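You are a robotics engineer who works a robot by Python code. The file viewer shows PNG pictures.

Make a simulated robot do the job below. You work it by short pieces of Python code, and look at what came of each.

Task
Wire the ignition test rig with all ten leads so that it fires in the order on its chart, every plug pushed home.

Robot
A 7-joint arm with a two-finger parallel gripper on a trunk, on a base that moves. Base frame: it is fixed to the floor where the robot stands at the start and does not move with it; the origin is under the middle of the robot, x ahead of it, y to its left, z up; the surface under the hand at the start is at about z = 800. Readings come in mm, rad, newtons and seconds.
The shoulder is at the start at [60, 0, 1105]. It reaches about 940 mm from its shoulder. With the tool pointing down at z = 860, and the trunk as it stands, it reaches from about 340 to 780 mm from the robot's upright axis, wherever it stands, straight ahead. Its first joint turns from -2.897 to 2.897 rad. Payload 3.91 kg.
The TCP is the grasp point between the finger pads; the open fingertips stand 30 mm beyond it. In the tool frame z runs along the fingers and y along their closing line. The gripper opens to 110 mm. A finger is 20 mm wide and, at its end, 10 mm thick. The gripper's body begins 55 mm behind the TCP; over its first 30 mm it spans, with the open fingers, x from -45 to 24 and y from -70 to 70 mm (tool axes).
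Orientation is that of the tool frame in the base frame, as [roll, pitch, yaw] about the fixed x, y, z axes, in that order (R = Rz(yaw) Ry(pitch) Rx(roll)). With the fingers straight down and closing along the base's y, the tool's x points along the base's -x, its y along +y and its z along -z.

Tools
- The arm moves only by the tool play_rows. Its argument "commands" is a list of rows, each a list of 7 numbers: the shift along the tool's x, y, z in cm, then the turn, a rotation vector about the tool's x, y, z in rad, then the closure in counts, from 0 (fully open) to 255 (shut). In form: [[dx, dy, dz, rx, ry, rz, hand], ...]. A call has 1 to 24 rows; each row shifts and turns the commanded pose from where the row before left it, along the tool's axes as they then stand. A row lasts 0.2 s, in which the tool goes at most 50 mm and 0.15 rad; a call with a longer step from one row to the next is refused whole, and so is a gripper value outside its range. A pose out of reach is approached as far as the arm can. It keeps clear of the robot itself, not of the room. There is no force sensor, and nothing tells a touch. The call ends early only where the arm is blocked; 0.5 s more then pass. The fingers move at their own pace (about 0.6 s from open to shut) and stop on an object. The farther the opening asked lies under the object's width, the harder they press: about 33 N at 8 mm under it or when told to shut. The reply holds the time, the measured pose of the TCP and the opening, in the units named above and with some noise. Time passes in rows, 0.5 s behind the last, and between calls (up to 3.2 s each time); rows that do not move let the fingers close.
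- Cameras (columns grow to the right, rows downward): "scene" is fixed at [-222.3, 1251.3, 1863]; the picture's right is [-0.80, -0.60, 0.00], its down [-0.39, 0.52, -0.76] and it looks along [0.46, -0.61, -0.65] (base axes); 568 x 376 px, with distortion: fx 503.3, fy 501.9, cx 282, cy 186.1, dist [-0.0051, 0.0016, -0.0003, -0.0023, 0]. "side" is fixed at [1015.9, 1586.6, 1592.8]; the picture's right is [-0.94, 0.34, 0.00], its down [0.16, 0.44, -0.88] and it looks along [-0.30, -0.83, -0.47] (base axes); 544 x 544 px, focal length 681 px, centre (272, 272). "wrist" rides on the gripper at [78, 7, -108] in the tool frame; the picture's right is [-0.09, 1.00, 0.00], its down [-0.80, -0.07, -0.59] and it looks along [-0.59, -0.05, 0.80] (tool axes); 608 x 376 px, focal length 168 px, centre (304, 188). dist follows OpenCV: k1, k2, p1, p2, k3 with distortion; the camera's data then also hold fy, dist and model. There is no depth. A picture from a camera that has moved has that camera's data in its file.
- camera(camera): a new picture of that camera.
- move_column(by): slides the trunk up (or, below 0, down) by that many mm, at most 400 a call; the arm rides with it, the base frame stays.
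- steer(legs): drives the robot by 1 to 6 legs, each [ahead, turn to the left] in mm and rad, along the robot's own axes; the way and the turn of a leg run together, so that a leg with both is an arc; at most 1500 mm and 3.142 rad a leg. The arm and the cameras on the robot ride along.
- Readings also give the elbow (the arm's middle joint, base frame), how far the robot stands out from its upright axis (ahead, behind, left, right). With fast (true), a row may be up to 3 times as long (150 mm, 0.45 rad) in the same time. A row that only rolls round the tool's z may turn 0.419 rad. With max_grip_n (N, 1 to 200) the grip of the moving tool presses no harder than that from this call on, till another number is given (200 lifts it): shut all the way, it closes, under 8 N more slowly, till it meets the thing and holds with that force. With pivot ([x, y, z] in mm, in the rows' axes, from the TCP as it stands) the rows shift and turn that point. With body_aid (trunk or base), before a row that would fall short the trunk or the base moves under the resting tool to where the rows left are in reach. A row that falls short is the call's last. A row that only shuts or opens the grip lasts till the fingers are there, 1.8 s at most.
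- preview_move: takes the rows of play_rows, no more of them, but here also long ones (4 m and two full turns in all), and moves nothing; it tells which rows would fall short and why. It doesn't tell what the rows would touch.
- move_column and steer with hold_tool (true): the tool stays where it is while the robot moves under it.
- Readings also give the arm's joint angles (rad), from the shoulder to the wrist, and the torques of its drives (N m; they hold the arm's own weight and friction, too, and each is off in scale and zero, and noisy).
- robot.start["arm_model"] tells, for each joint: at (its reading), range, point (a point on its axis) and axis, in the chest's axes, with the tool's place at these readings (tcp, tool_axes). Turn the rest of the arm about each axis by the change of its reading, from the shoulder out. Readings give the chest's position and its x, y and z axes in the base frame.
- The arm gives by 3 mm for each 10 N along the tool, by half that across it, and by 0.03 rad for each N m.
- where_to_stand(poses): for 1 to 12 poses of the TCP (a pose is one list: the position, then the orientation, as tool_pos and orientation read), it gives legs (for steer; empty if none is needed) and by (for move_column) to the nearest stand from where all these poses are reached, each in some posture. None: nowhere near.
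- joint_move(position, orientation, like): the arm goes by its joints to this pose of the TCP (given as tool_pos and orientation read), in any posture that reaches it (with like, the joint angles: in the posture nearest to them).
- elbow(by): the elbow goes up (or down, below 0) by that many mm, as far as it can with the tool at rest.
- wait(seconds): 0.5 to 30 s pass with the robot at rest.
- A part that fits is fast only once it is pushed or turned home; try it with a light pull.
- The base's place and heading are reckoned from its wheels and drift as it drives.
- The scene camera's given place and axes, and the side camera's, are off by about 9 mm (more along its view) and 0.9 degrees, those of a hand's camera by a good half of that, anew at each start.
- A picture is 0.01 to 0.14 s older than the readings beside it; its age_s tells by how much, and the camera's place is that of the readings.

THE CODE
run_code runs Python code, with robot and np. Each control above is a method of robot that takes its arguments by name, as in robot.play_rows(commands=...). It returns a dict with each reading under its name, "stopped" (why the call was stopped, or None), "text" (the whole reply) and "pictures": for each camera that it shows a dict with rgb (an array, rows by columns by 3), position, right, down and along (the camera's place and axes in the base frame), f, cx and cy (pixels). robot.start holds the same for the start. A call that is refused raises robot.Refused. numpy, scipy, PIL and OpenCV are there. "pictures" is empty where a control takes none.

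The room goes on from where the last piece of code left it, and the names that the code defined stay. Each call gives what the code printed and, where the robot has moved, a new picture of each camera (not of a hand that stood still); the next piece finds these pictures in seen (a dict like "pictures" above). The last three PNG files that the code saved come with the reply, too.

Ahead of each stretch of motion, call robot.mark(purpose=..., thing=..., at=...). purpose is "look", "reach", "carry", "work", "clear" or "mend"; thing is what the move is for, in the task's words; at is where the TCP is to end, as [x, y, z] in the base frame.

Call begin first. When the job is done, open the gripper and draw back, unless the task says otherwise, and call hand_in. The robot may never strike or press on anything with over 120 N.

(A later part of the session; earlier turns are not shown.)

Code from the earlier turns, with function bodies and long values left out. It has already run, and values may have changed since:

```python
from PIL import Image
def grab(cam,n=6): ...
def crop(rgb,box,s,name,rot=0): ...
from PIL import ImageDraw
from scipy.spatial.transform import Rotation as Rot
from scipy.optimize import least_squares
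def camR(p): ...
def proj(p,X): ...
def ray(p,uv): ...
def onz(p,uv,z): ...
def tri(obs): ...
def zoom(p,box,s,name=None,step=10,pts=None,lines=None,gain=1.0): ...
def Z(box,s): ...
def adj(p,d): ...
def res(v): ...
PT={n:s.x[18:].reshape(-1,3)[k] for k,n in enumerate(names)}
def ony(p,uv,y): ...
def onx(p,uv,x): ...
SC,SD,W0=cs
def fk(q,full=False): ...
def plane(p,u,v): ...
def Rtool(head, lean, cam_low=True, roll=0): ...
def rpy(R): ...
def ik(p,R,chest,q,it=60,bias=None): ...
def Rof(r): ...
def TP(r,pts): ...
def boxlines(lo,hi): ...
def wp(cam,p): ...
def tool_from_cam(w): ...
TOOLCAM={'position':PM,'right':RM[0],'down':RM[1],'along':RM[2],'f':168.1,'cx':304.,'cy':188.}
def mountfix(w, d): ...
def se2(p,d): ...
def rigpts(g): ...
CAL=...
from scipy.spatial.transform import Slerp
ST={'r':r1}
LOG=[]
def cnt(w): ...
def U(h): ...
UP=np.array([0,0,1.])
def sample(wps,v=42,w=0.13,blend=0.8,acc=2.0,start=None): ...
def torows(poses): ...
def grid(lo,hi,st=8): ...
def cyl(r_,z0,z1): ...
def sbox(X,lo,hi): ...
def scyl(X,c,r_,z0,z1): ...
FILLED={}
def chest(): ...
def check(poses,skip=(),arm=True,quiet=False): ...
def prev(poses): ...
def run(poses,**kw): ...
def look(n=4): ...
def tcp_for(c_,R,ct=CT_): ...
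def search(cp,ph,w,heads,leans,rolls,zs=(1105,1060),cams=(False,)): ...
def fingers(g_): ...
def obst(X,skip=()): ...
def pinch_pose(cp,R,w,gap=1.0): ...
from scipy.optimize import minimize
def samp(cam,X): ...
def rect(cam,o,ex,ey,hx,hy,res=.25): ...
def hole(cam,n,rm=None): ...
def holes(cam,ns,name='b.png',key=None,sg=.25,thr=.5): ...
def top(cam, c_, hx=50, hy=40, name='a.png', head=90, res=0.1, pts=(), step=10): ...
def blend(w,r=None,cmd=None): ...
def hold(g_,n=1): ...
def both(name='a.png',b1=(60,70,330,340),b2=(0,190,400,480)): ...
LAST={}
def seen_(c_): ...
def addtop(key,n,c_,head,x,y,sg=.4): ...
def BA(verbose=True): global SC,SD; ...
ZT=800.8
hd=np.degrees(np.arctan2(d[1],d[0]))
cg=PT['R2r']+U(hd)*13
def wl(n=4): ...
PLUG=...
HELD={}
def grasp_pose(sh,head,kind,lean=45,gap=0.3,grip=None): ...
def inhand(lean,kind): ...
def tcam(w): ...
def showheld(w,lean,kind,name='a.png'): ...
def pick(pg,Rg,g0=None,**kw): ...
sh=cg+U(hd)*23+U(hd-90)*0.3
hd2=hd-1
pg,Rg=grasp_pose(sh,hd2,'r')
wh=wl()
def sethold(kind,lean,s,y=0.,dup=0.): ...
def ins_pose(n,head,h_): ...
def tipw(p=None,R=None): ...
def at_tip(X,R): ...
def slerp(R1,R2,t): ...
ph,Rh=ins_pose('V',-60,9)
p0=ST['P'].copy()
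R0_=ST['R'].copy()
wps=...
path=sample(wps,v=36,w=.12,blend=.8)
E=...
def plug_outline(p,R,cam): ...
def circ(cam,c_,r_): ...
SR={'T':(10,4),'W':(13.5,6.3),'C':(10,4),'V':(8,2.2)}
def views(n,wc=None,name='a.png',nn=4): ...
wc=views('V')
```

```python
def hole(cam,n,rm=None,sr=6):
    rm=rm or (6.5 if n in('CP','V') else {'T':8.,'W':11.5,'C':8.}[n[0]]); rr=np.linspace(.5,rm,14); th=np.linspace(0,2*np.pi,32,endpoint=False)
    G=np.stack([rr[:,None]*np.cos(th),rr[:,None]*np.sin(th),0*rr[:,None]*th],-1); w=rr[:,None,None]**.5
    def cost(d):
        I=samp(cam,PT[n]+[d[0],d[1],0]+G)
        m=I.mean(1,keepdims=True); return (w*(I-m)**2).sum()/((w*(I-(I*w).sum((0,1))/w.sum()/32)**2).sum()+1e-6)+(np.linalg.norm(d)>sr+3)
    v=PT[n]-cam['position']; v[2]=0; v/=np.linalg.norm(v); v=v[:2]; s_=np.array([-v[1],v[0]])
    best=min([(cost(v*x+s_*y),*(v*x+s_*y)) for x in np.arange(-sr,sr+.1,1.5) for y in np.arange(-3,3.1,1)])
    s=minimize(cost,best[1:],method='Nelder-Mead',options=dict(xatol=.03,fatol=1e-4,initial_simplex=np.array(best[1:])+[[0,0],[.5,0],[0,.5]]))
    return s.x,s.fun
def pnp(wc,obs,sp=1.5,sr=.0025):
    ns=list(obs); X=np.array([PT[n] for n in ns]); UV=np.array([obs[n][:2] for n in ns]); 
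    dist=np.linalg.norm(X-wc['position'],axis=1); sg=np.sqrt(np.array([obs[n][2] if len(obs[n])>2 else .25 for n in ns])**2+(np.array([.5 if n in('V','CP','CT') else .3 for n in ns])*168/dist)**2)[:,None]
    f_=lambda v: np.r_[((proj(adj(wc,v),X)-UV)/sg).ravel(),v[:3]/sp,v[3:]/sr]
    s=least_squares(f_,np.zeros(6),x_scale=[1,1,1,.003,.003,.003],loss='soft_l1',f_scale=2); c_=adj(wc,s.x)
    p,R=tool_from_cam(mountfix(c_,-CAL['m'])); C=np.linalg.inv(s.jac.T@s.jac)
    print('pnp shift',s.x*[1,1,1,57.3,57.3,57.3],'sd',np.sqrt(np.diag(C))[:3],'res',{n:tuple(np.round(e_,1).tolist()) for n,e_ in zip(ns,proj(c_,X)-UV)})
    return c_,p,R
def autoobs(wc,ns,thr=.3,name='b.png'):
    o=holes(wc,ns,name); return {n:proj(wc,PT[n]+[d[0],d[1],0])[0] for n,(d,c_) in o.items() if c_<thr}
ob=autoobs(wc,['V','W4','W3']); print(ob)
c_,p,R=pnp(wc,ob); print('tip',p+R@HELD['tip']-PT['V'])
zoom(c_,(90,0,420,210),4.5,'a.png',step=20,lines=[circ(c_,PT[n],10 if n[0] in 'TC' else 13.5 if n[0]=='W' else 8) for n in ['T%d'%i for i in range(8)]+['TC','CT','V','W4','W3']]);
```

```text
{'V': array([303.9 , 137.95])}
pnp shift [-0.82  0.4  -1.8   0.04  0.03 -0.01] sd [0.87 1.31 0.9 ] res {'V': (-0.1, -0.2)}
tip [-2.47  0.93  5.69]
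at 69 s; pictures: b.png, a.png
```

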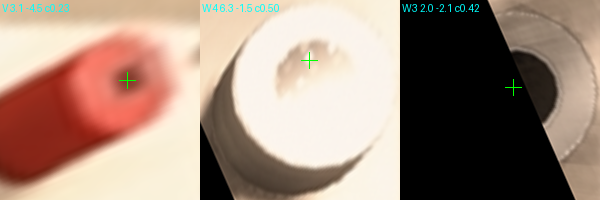

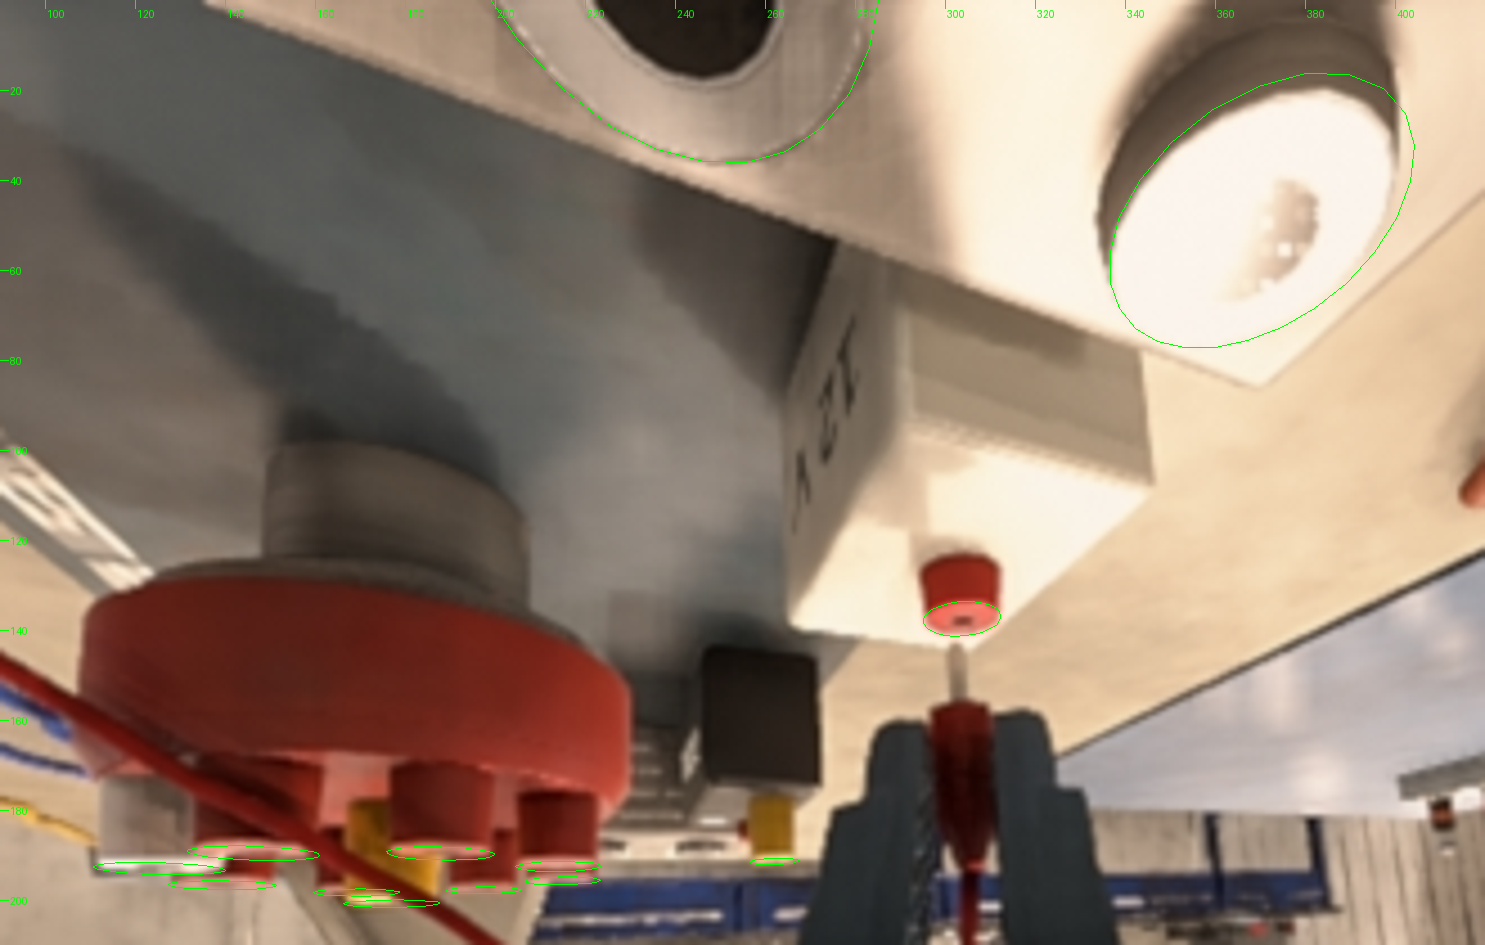

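```python
def jac_force(r,t0):
    # wrench at the tip that explains the change of the drive torques (force only)
    c_,cR=chest(); p,R,pts,ax=fk(r['joint angles'],True); t=p+R@HELD['tip']
    J=np.cross(ax,t-pts)/1000; dt=np.array(r['joint torques'])-t0; w=1/np.array([.8,1.2,.5,.6,.15,.15,.1])
    return -(cR@np.linalg.lstsq(J*w[:,None],dt*w,rcond=None)[0])
def rel(*ds,v=5,g=None,acc=1.,blend=.3,extra=0):
    p=ST['P'].copy(); wps=[]
    for d in ds:
        p=p+np.array(d[:3],float); wps.append((p.copy(),ST['R'],g,d[3] if len(d)>3 else 1))
    path=sample(wps,v=v,acc=acc,blend=blend); return path+path[-1:]*extra
robot.mark(purpose="work",thing="red plug into the 12 V socket",at=[round(x) for x in ST['P']+[2,-1,-21]])
T0_=np.array(ST['r']['joint torques'])
run(rel([2.3,-.8,-1.5],[0,0,-9],v=3.5)); print('force on tip',jac_force(ST['r'],T0_),np.array(ST['r']['joint torques'])-T0_)
wc=views('V')
```

```text
t 70.6 cmd [776.53 464.14 918.28] err [-1.93  0.56 -1.88] [-0.35 -0.04 -0.05] w 11.6 q [-0.134, 1.107, 0.576, 1.286, 1.74, -1.346, -0.89] chest z 1103.7 elbow [492.0, 377.0, 1245.7]
force on tip [-2.87  0.33  1.95] [ 0.03  1.35 -0.72 -0.92 -0.34  0.44  0.01]
tip est [ 0.6  -0.62 -2.33]
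at 71 s; pictures: scene, wrist, side, a.png
```

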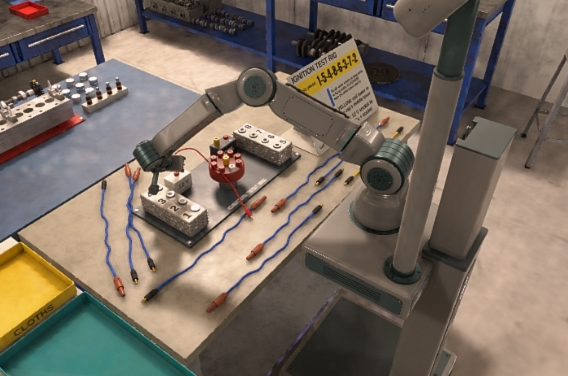

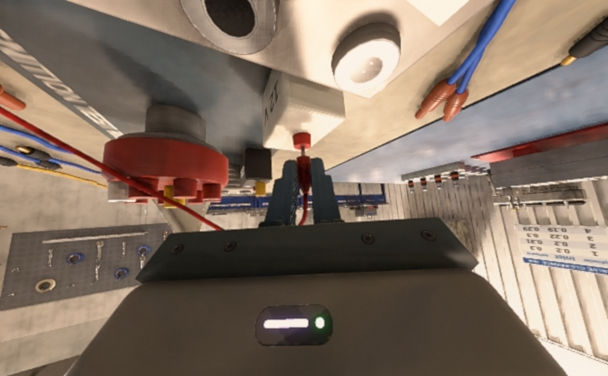

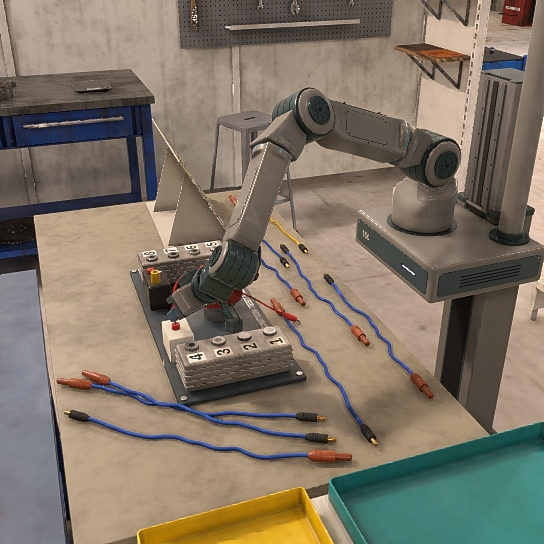

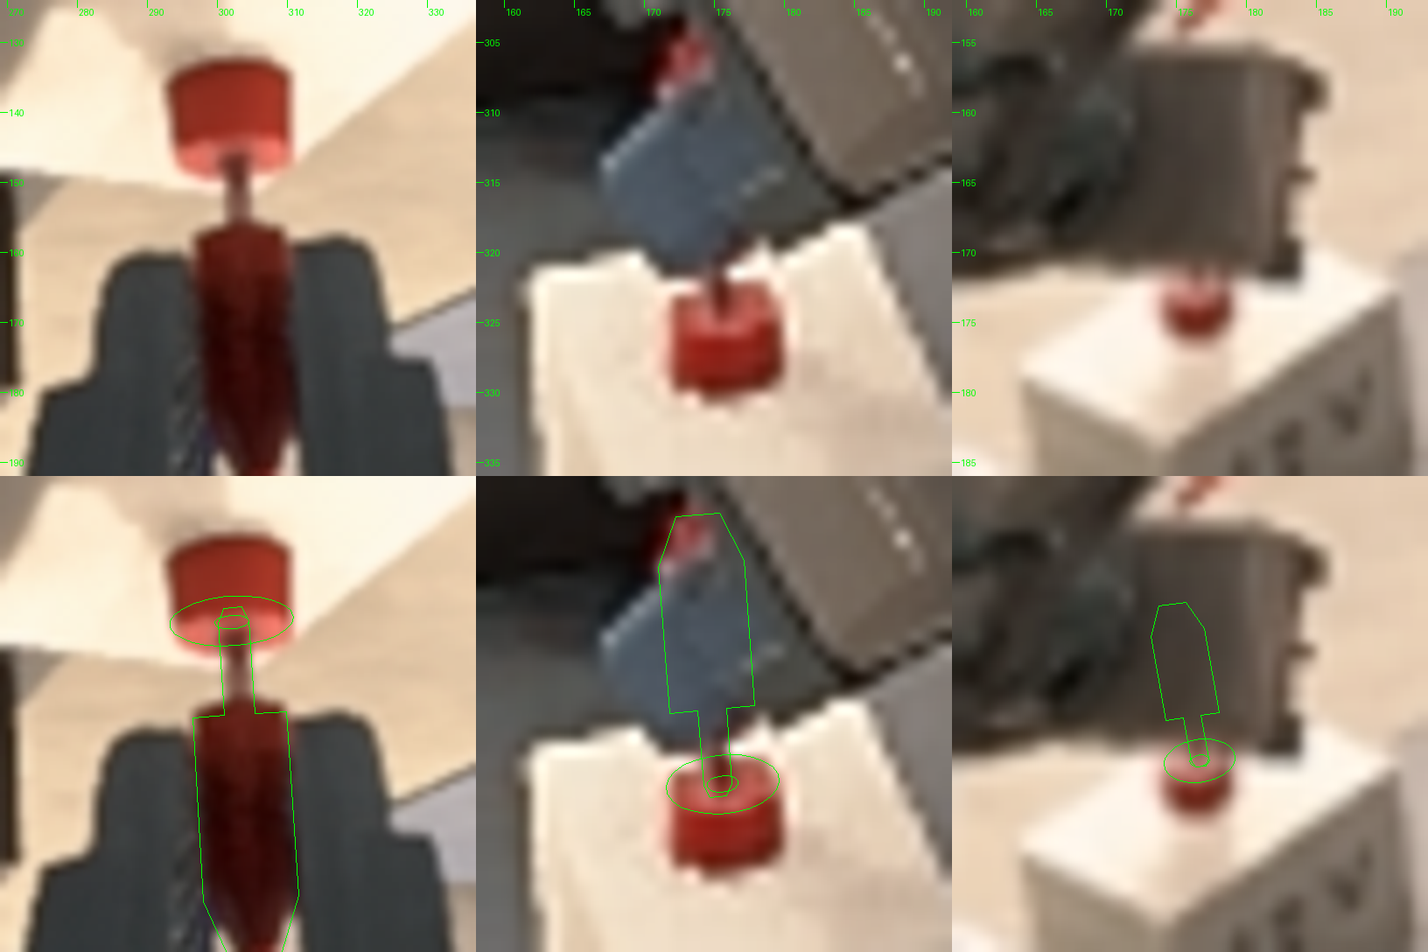

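```python
run(rel([.2,-.3,-13.5],v=3.5,extra=1)); print('force on tip',jac_force(ST['r'],T0_),np.array(ST['r']['joint torques'])-T0_)
wc=views('V')
```

```text
t 71.9 cmd [776.73 463.84 904.78] err [-2.23  2.46  2.92] [-0.37 -0.24 -0.11] w 11.6 q [-0.14, 1.124, 0.567, 1.285, 1.728, -1.339, -0.873] chest z 1103.7 elbow [493.9, 381.3, 1238.2]
force on tip [-3.69  1.45  9.52] [ 1.11  5.32 -1.59  1.14  0.39  1.14  0.08]
tip est [  0.65  -0.03 -12.9 ]
at 72 s; pictures: scene, wrist, side, a.png
```

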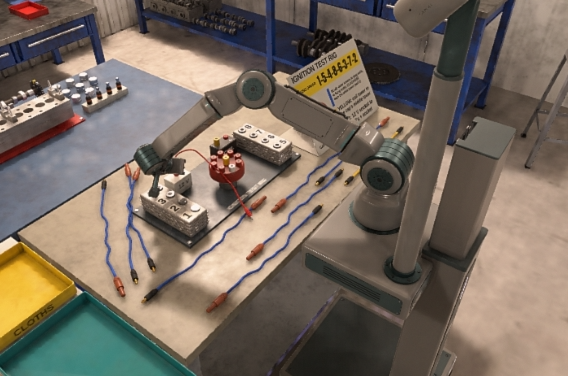

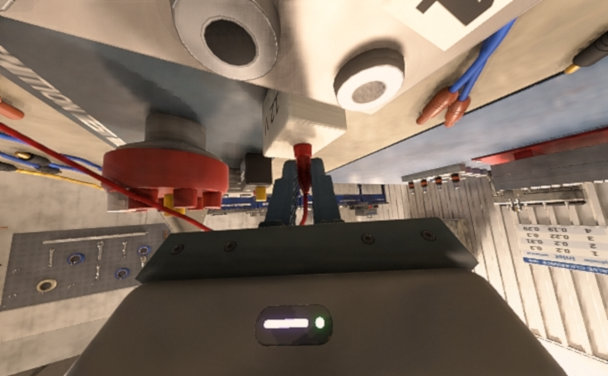

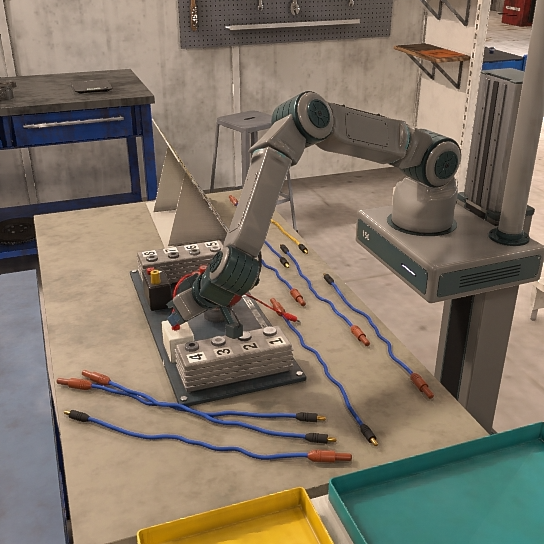

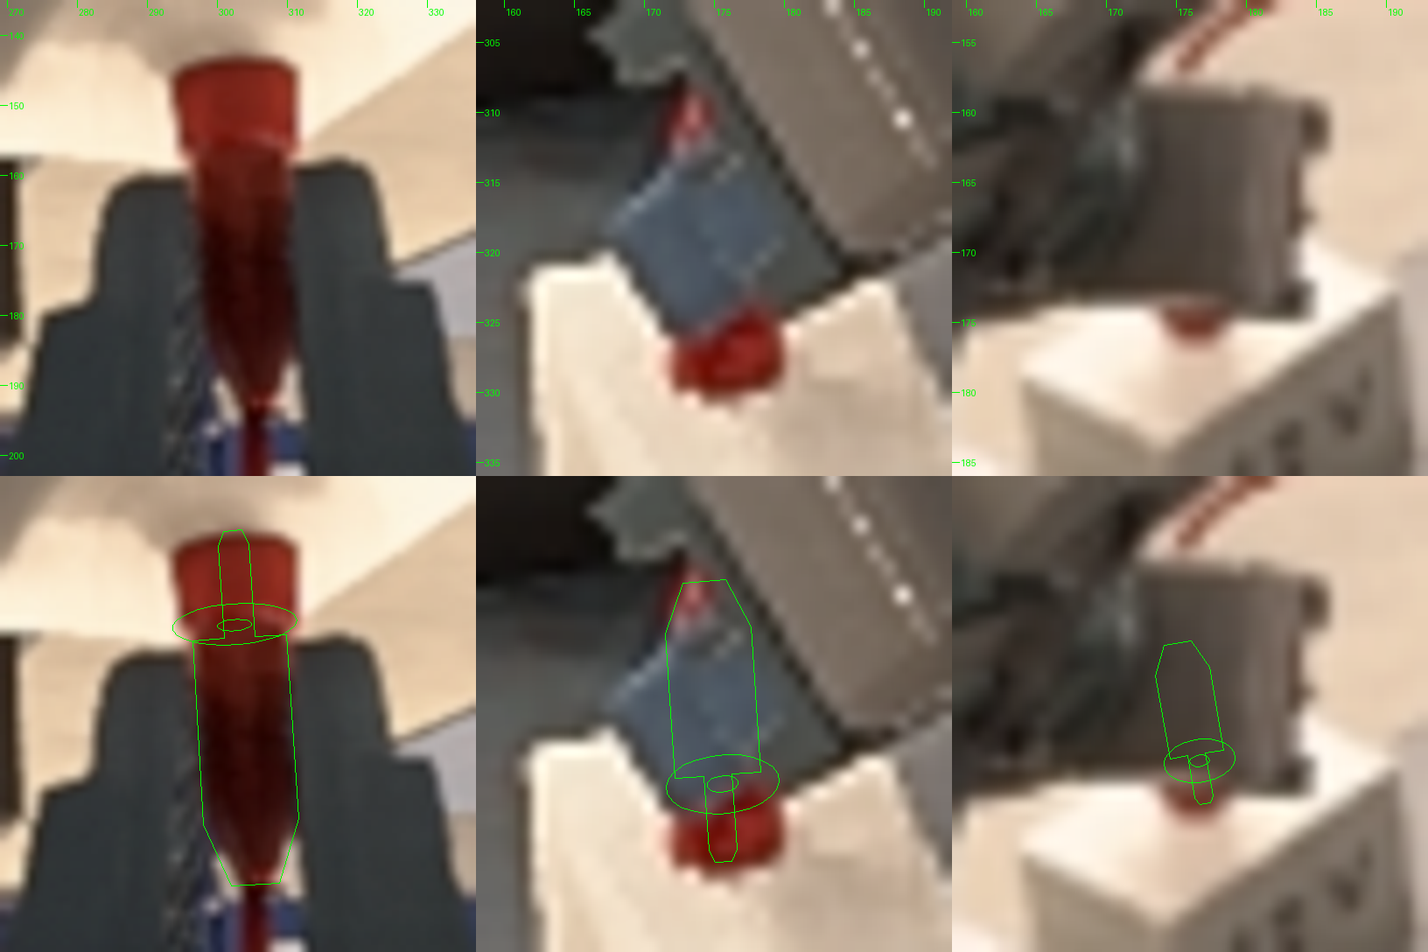

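```python
wa=wl(8)
run(rel([.3,-.8,-3],v=3,extra=1)); print('force on tip',jac_force(ST['r'],T0_))
wb=wl(8)
def cmp(ws,box=(285,135,321,175),s=13,name='a.png',gain=1.5):
    ims=[zoom(w,box,s,step=5,gain=gain) for w in ws]; im=Image.new('RGB',(ims[0].width*len(ims),ims[0].height)); [im.paste(I,(I.width*i,0)) for i,I in enumerate(ims)]; im.save(name)
cmp([wa,wb])
```

```text
t 72.8 cmd [777.03 463.04 901.78] err [-2.63  3.36  5.72] [-0.49 -0.36 -0.13] w 11.6 q [-0.141, 1.127, 0.565, 1.281, 1.726, -1.339, -0.871] chest z 1103.4 elbow [496.8, 380.4, 1237.1]
force on tip [-4.45  2.31 14.28]
at 73 s; pictures: scene, wrist, side, a.png
```

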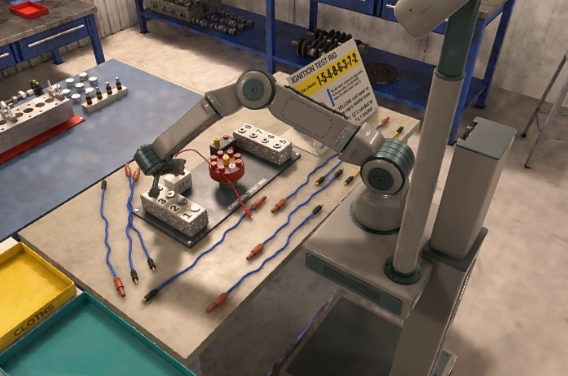

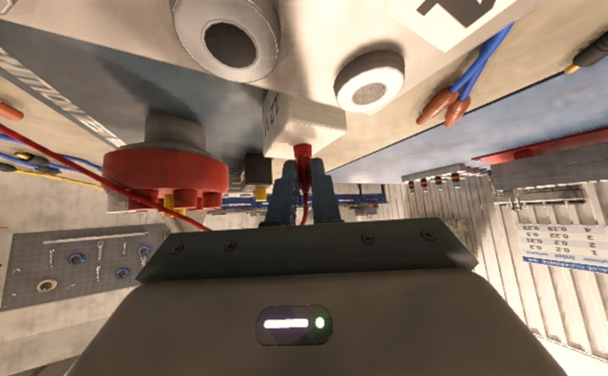

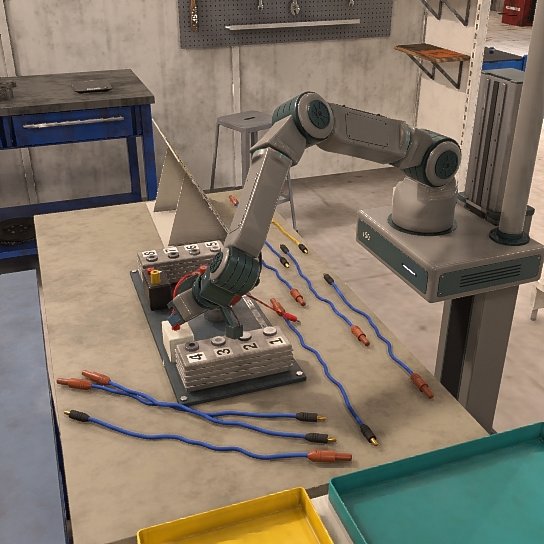

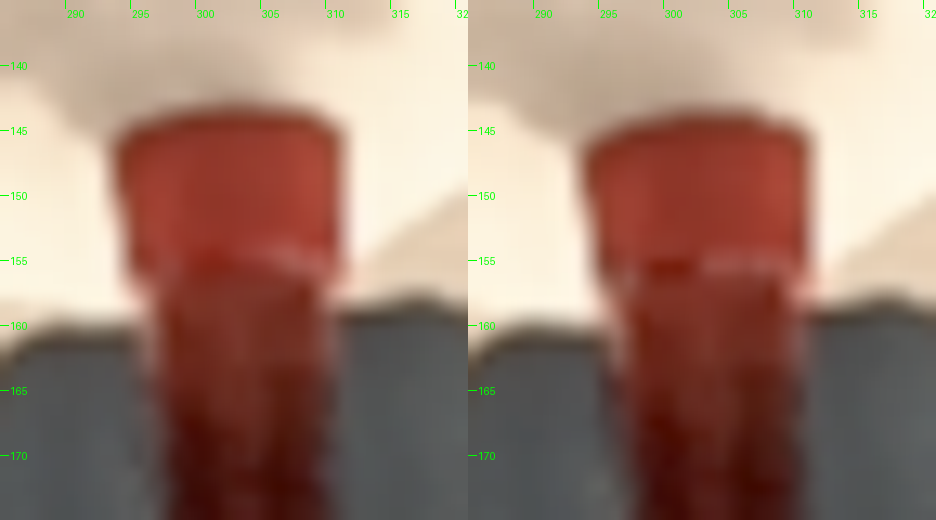

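```python
robot.mark(purpose="work",thing="light pull on the red plug",at=[round(x) for x in ST['P']+[0,1,10.6]])
run(rel([-.7,1.3,10.6],v=4,extra=1)); print('force on tip',jac_force(ST['r'],T0_))
wc=wl(8); cmp([wa,wb,wc])
```

```text
t 73.9 cmd [776.33 464.34 912.38] err [-1.53  1.56 -4.38] [0.17 0.32 0.08] w 11.6 q [-0.134, 1.119, 0.572, 1.288, 1.738, -1.333, -0.883] chest z 1103.6 elbow [494.0, 377.7, 1240.3]
force on tip [-2.08  1.96 -5.49]
at 74 s; pictures: scene, wrist, side, a.png
```

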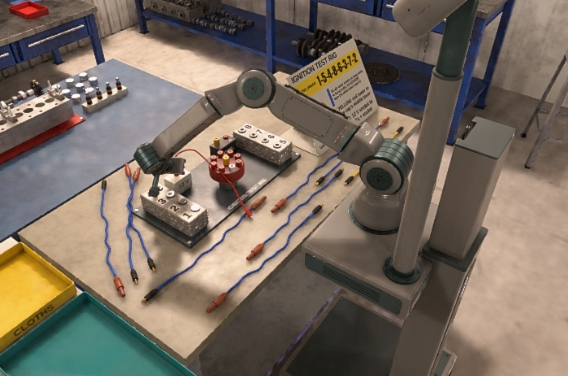

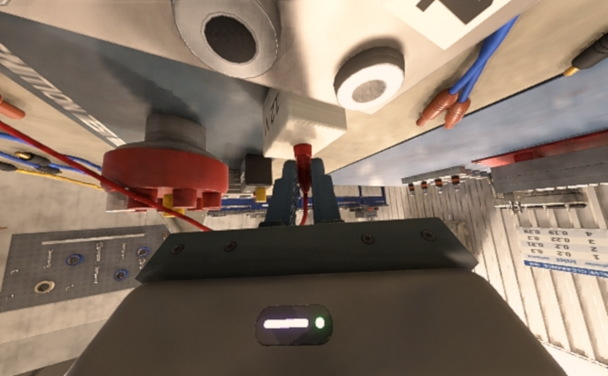

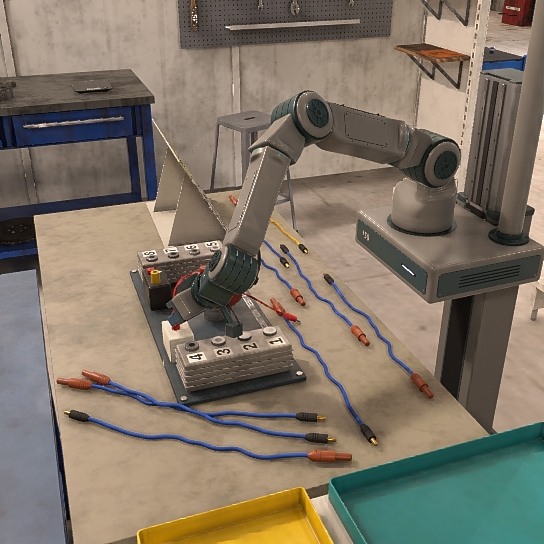

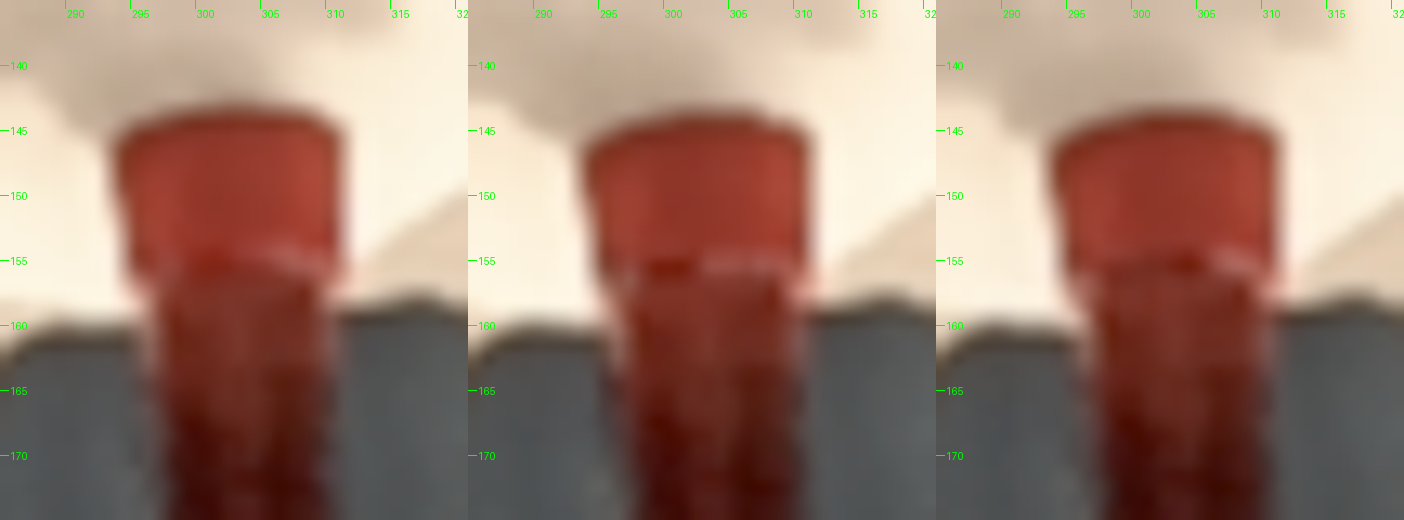

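```python
FILLED['V']=(6,32)
def fx(X,hw=22,name='a.png',s=14,pts=None,lines=None):
    ims=[]; B=[]
    for cam in (wp(SC,seen_('scene')),wp(SD,seen_('side'))):
        u,v=proj(cam,X)[0]; box=(round(u)-hw,round(v)-hw,round(u)+hw,round(v)+hw); B.append(box)
        ims.append(zoom(cam,box,s,step=5 if s>=10 else 10,gain=1.15,pts=None if pts is None else proj(cam,pts),lines=None if lines is None else [proj(cam,l) for l in lines]))
    im=Image.new('RGB',(ims[0].width*2,ims[0].height)); im.paste(ims[0],(0,0)); im.paste(ims[1],(ims[0].width,0)); im.save(name)
    W=ims[0].width
    def t(u,v): 
        X,e_=tri([(SC,Z(B[0],s)(*u)),(SD,Z(B[1],s)(v[0]-W,v[1]))]); print(X,np.abs(e_).max()); return X
    return t
t3=fx([540,410,825],hw=26,s=12)
```

```text
at 74 s; pictures: a.png
```

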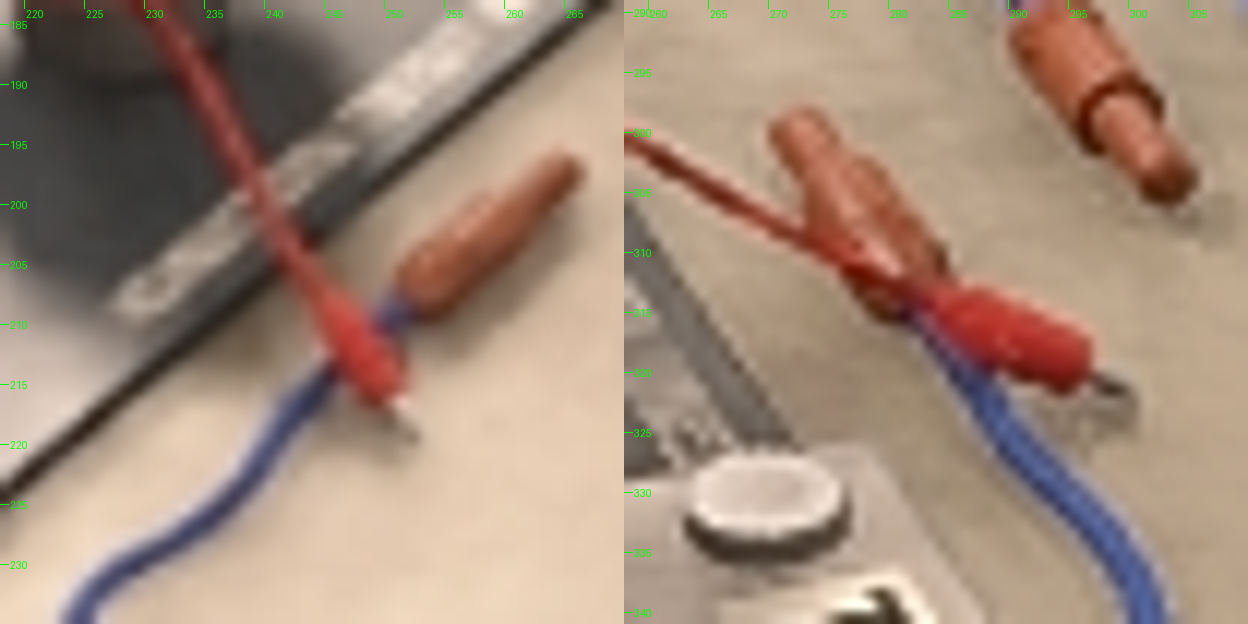

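```python
tp=t3((418,440),(1130,394)); shd=t3((390,395),(1083,368)); rr_=t3((325,293),(925,297))
d=tp-rr_; print(np.linalg.norm(d),np.degrees(np.arctan2(d[1],d[0])),np.degrees(np.arcsin(d[2]/np.linalg.norm(d))))
zoom(LAST['scene'],(150,125,280,235),8,'a.png'); zoom(LAST['side'],(150,230,320,345),7,'b.png');
```

```text
[503.28 411.55 801.59] 0.1
[512.98 410.69 809.75] 0.4
[540.5  402.45 824.97] 0.1
44.88587919035718 166.26611955043768 -31.385630966546596
at 74 s; pictures: a.png, b.png
```

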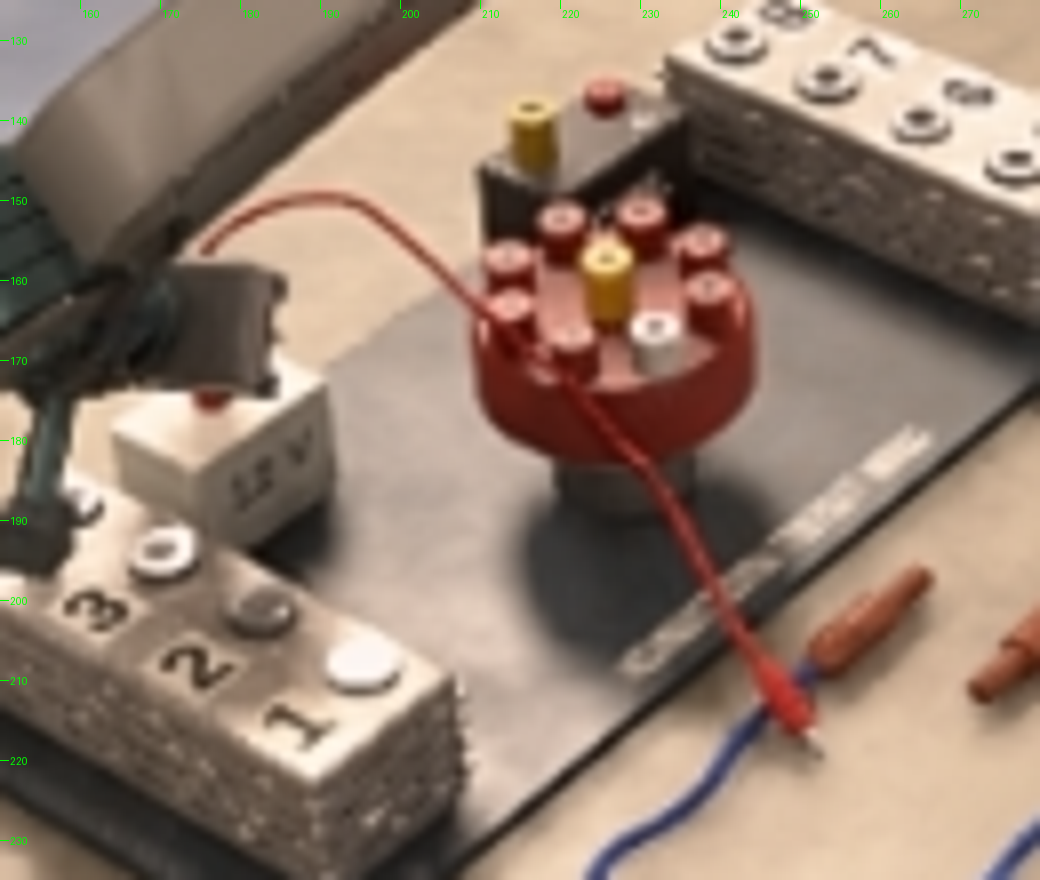

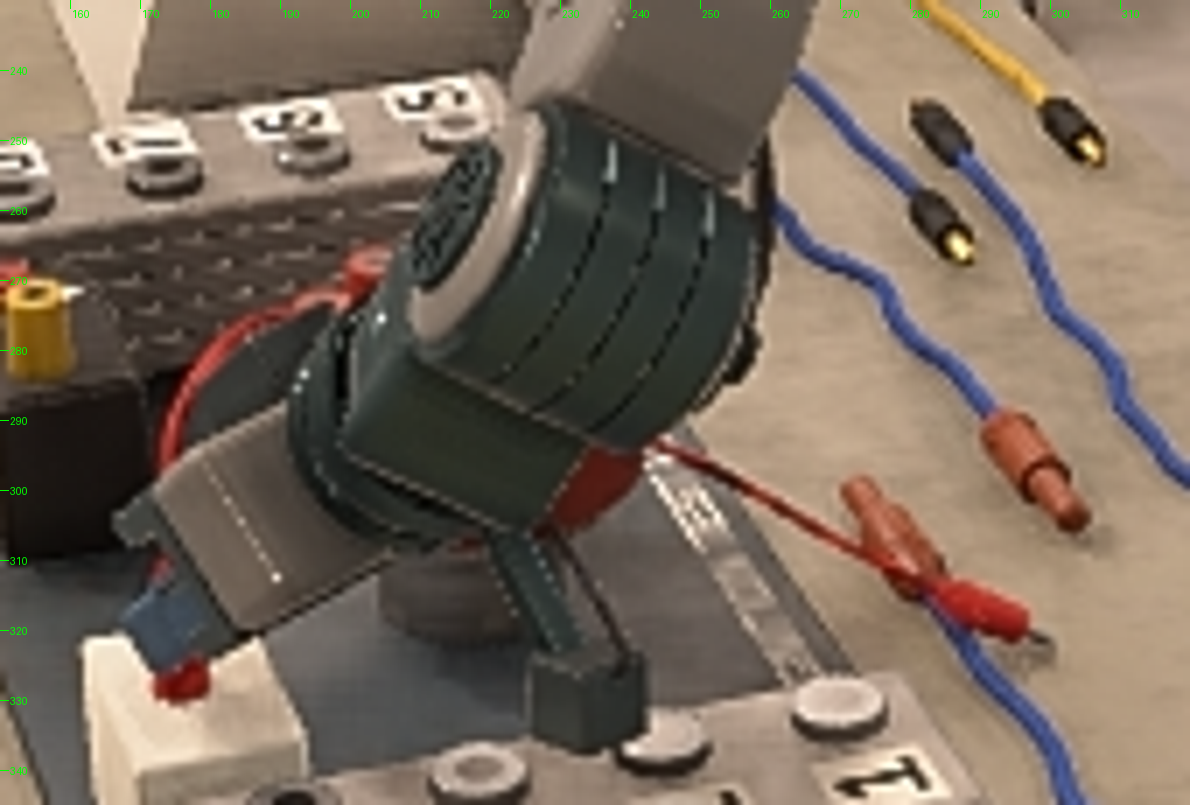

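```python
def air_grasp(tip,ax,kind,beta=45,ct=(-5,25),grip=None):
    P_=PLUG[kind]; ax=np.array(ax,float); ax/=np.linalg.norm(ax); hd=np.degrees(np.arctan2(ax[1],ax[0])); pit=-np.degrees(np.arcsin(ax[2]))
    R=Rtool(hd,90-beta-pit,False); c_=tip-ax*(P_['pin']+(grip or P_['grip'])); return c_-R@[ct[0],0,ct[1]],R
def release(w,dz=-2.3,thing='plug'):
    robot.mark(purpose="clear",thing=thing,at=[round(x) for x in ST['P']-ST['R'][:,2]*50])
    p=ST['P']+[0,0,dz]; return run([(p,ST['R'],ST['g']),(p,ST['R'],cnt(w))])
pg,Rg=air_grasp(tp,tp-rr_,'r',grip=17.5); pre=pg-Rg[:,2]*32
p0=ST['P']+[0,0,-2.3]; R0_=ST['R'].copy(); g_=cnt(27); G0=ST['g']; ST['g']=g_
wps=[(p0-R0_[:,2]*45+[0,0,10],R0_,g_,.7),([650,480,1005],slerp(R0_,Rg,.5),g_),(pre+[12,5,60],Rg,g_),(pre,Rg,g_,.5)]
path=sample(wps,v=38,w=.13,blend=.6,start=(p0,R0_)); ST['g']=G0; w_=check(path); print(pg)
```

```text
18 rows; nearest [(('fing', 'plugV'), (5.6, 0)), (('fing', 'V'), (14.2, 0)), (('fing', 'box'), (21.8, 0)), (('body', 'cap'), (36.6, 17)), (('fing', 'plate'), (38.3, 17)), (('body', 'T0'), (38.6, 17))]
 q end [ 0.61  1.04  1.04  2.04  2.19 -0.96 -1.88  0.03  0.01] 
 min [-0.15  0.79  0.57  1.29  1.74 -1.38 -1.92  0.    0.  ] 
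 max [ 0.64  1.11  1.14  2.04  2.29 -0.96 -0.88  0.05  0.01]  max step [0.09 0.06 0.07 0.09 0.07 0.05 0.11]
[530.81 404.82 843.73]
at 74 s; pictures: none, as the robot has not moved
```

```python
release(27,thing="red plug in the 12 V socket")
robot.mark(purpose="reach",thing="red lead's other plug",at=[round(x) for x in pg])
run(path)
def px3(X,hw=(30,15,15),name='a.png',lines=None,pts=None,w=None):
    cams=[w or wl(),wp(SD,seen_('side')),wp(SC,seen_('scene'))]; ims=[]; B=[]; Sx=[]
    for cam,h_ in zip(cams,hw):
        u,v=proj(cam,X)[0]; box=(round(u)-h_,round(v)-h_,round(u)+h_,round(v)+h_); s=240/h_; B.append(box); Sx.append(s)
        ims.append(zoom(cam,box,s,step=5 if s>=10 else 10,gain=1.2,pts=None if pts is None else proj(cam,pts),lines=None if lines is None else [proj(cam,l) for l in lines]))
    im=Image.new('RGB',(1440,480)); [im.paste(I,(480*i,0)) for i,I in enumerate(ims)]; im.save(name); LAST['w']=cams[0]
    def t(*uvs):
        o=[(cams[int(u//480)],Z(B[int(u//480)],Sx[int(u//480)])(u%480,v)) for u,v in uvs]; X,e_=tri(o); print(X,e_); return X
    return t
t3=px3((tp+rr_)/2,pts=[tp,rr_])
```

```text
t 74.7 cmd [776.33 464.34 910.08] err [-1.23 -0.74 -2.38] [-0.22  0.09 -0.15] w 27.4 q [-0.134, 1.121, 0.569, 1.285, 1.733, -1.335, -0.883] chest z 1103.9 elbow [494.0, 377.7, 1240.3]
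t 78.7 cmd [538.13 403.03 874.83] err [-0.53  0.17 -1.63] [-0.31  0.04  0.02] w 27.4 q [0.606, 1.047, 1.042, 2.035, 2.18, -0.963, -1.869] chest z 1103.8 elbow [446.6, 141.4, 1278.3]
at 79 s; pictures: scene, wrist, side, a.png
```

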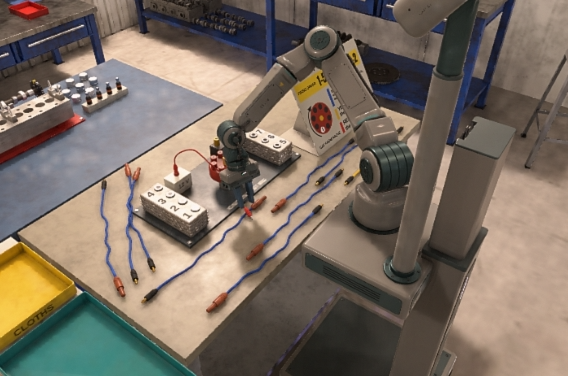

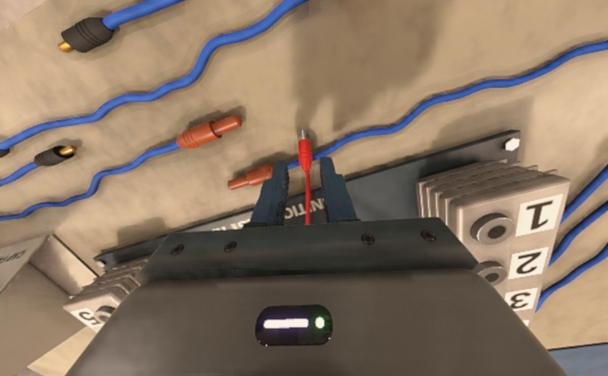

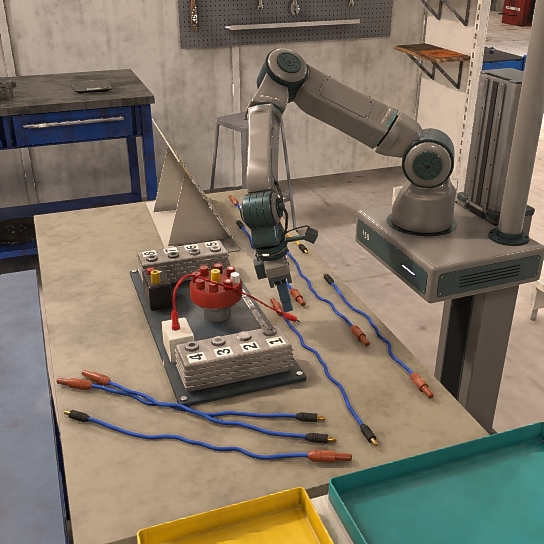

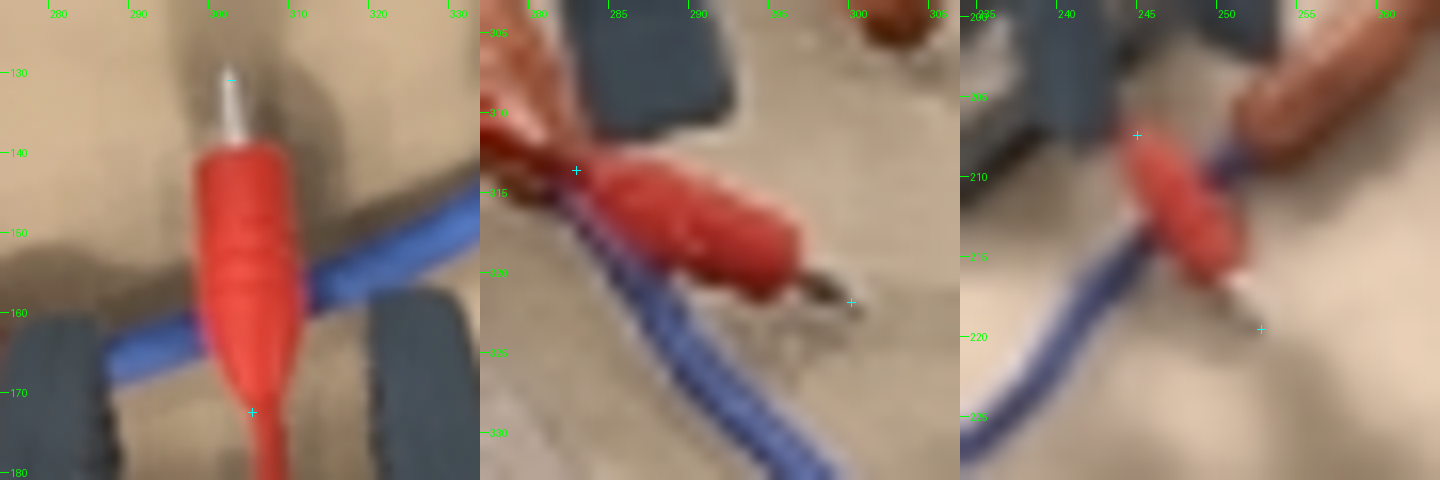

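```python
tp=t3((229,66),(853,304),(1262,332)); rr_=t3((266,408),(577,168),(1128,128))
d=tp-rr_; print(np.linalg.norm(d),np.degrees(np.arctan2(d[1],d[0])),np.degrees(np.arcsin(d[2]/np.linalg.norm(d))))
pg,Rg=air_grasp(tp,d,'r',grip=17.5); pg=pg+[.4,-.1,1.0]
pick(pg,Rg)
wh=wl(); showheld(wh,45,'r')
t3=px3((tp+rr_)/2,pts=[tp,rr_],name='b.png',w=wh)
```

```text
[502.43 411.8  801.42] [array([0.3, 1. ]), array([ 0.3, -0. ]), array([0.1, 0.1])]
[540.81 404.26 826.96] [array([0.1, 1. ]), array([ 0.1, -0.2]), array([0.1, 0.3])]
46.713531773421536 168.88317911532818 -33.15163216669746
[(('fing', 'table'), (13.2, 5)), (('fing', 'plate'), (31.4, 2)), (('body', 'cap'), (35.9, 0))]
t 80.3 cmd [529.36 406.49 845.41] err [-0.56  0.91 -1.71] [-0.01  0.13 -0.03] w 11.2 q [0.567, 1.075, 0.984, 2.068, 2.084, -0.894, -1.833] chest z 1103.8 elbow [458.3, 150.8, 1268.7]
torque change [ 0.19 -0.13  0.14  0.58  0.05  0.06 -0.02]
at 80 s; pictures: scene, wrist, side, a.png, b.png
```

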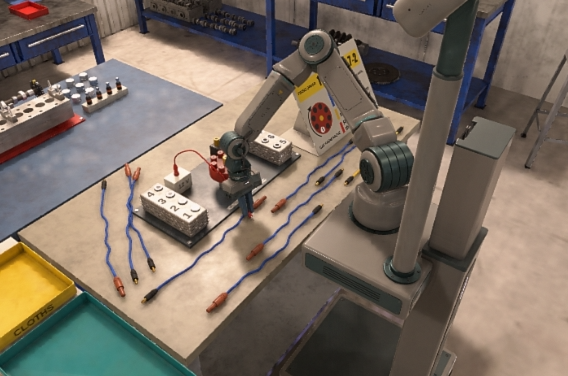

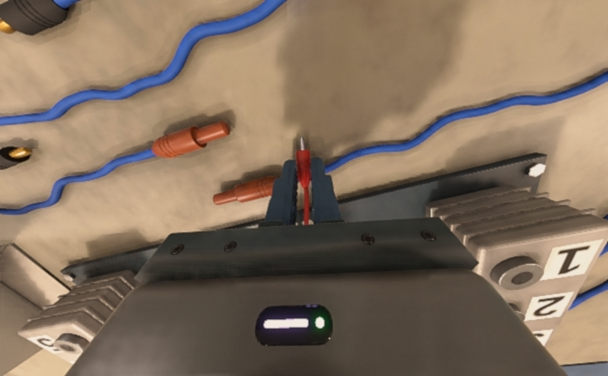

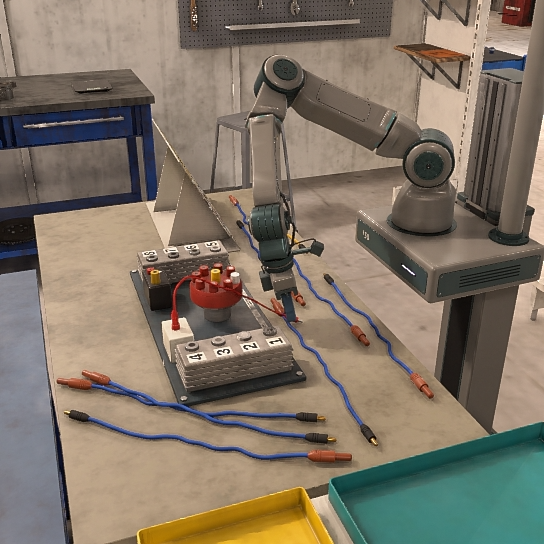

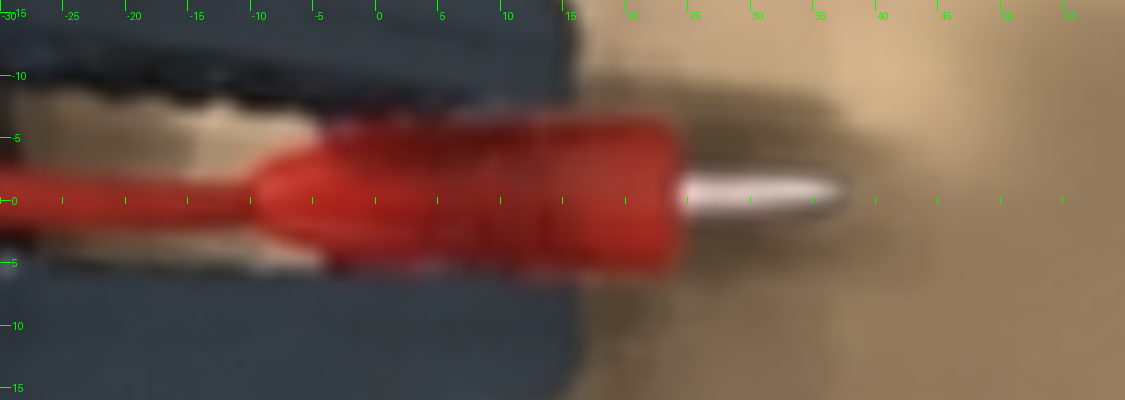

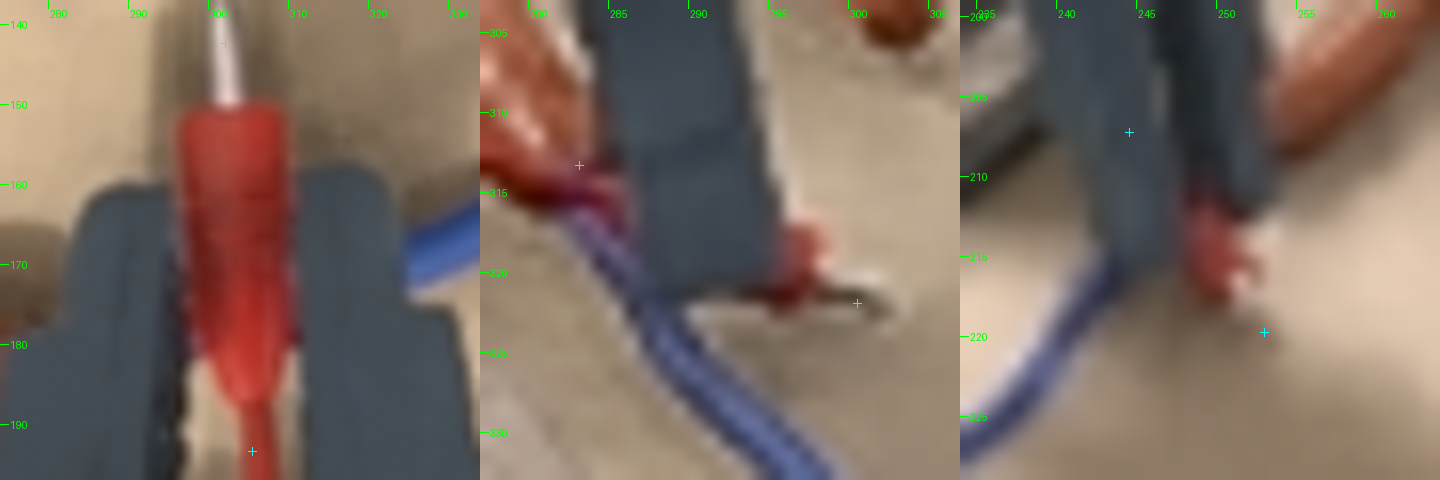

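```python
def toolpose(wc): return tool_from_cam(mountfix(wc,-CAL['m']))
def held_from(wc,s_tip,s_rear,ext,lean=45,y=-.4):
    """tip and rear as read in showheld(); ext: list of (cam,uv,'t' or 'r' or 's'); fits depth and pitch in the finger plane"""
    kind=HELD['kind']; P_=PLUG[kind]; L=P_['pin']+P_['body']; ax0,up0,o=inhand(lean,kind); tc=tcam(wc); p,R=toolpose(wc)
    ut,ur=proj(tc,[o+ax0*s_tip+[0,y,0],o+ax0*s_rear+[0,y,0]])
    def geo(v):
        ax,up,_=inhand(v[2],kind); t=o+ax0*v[0]+up0*v[1]+[0,y,0]; return t,ax,up
    def f_(v):
        t,ax,up=geo(v); r=[(proj(tc,t)[0]-ut)[1:]/.3,(proj(tc,t-ax*L)[0]-ur)[1:]/.6,v[3:6]/1.]
        for cam,uv,k in ext: r.append((proj(cam,p+v[3:6]+R@(t-ax*{'t':0,'s':P_['pin'],'r':L}[k]))[0]-uv)/{'t':.3,'s':.4,'r':.6}[k])
        r.append([(v[2]-lean)/10,((t-ax*v[0]-o)@up0)/3]); return np.concatenate(r)
    s=least_squares(f_,[s_tip,0,lean,0,0,0]); t,ax,up=geo(s.x); sd_=np.sqrt(np.diag(np.linalg.inv(s.jac.T@s.jac)))
    print('s,dup,lean,shift',s.x,'+-',sd_[:3],'res',s.fun.round(1)); return dict(lean=s.x[2],ax=ax,up=up,tip=t)
HELD['kind']='r'
zb=Z((277,303),16)
h_=held_from(wh,37.3,-10.0,[(SD,zb(880-480,303),'t'),(SD,zb(575-480,192),'r')])
zoom(wp(SD,LAST['side']),(278,308,308,328),30,'a.png',step=5,gain=1.3);
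```

```text
s,dup,lean,shift [36.19  2.37 39.01  1.18 -0.77  0.46] +- [0.46 1.   1.79] res [-0.   0.8  1.2 -0.8  0.5  0.3  0.2  1.2  0.3 -0.6 -0.5]
at 80 s; pictures: a.png
```

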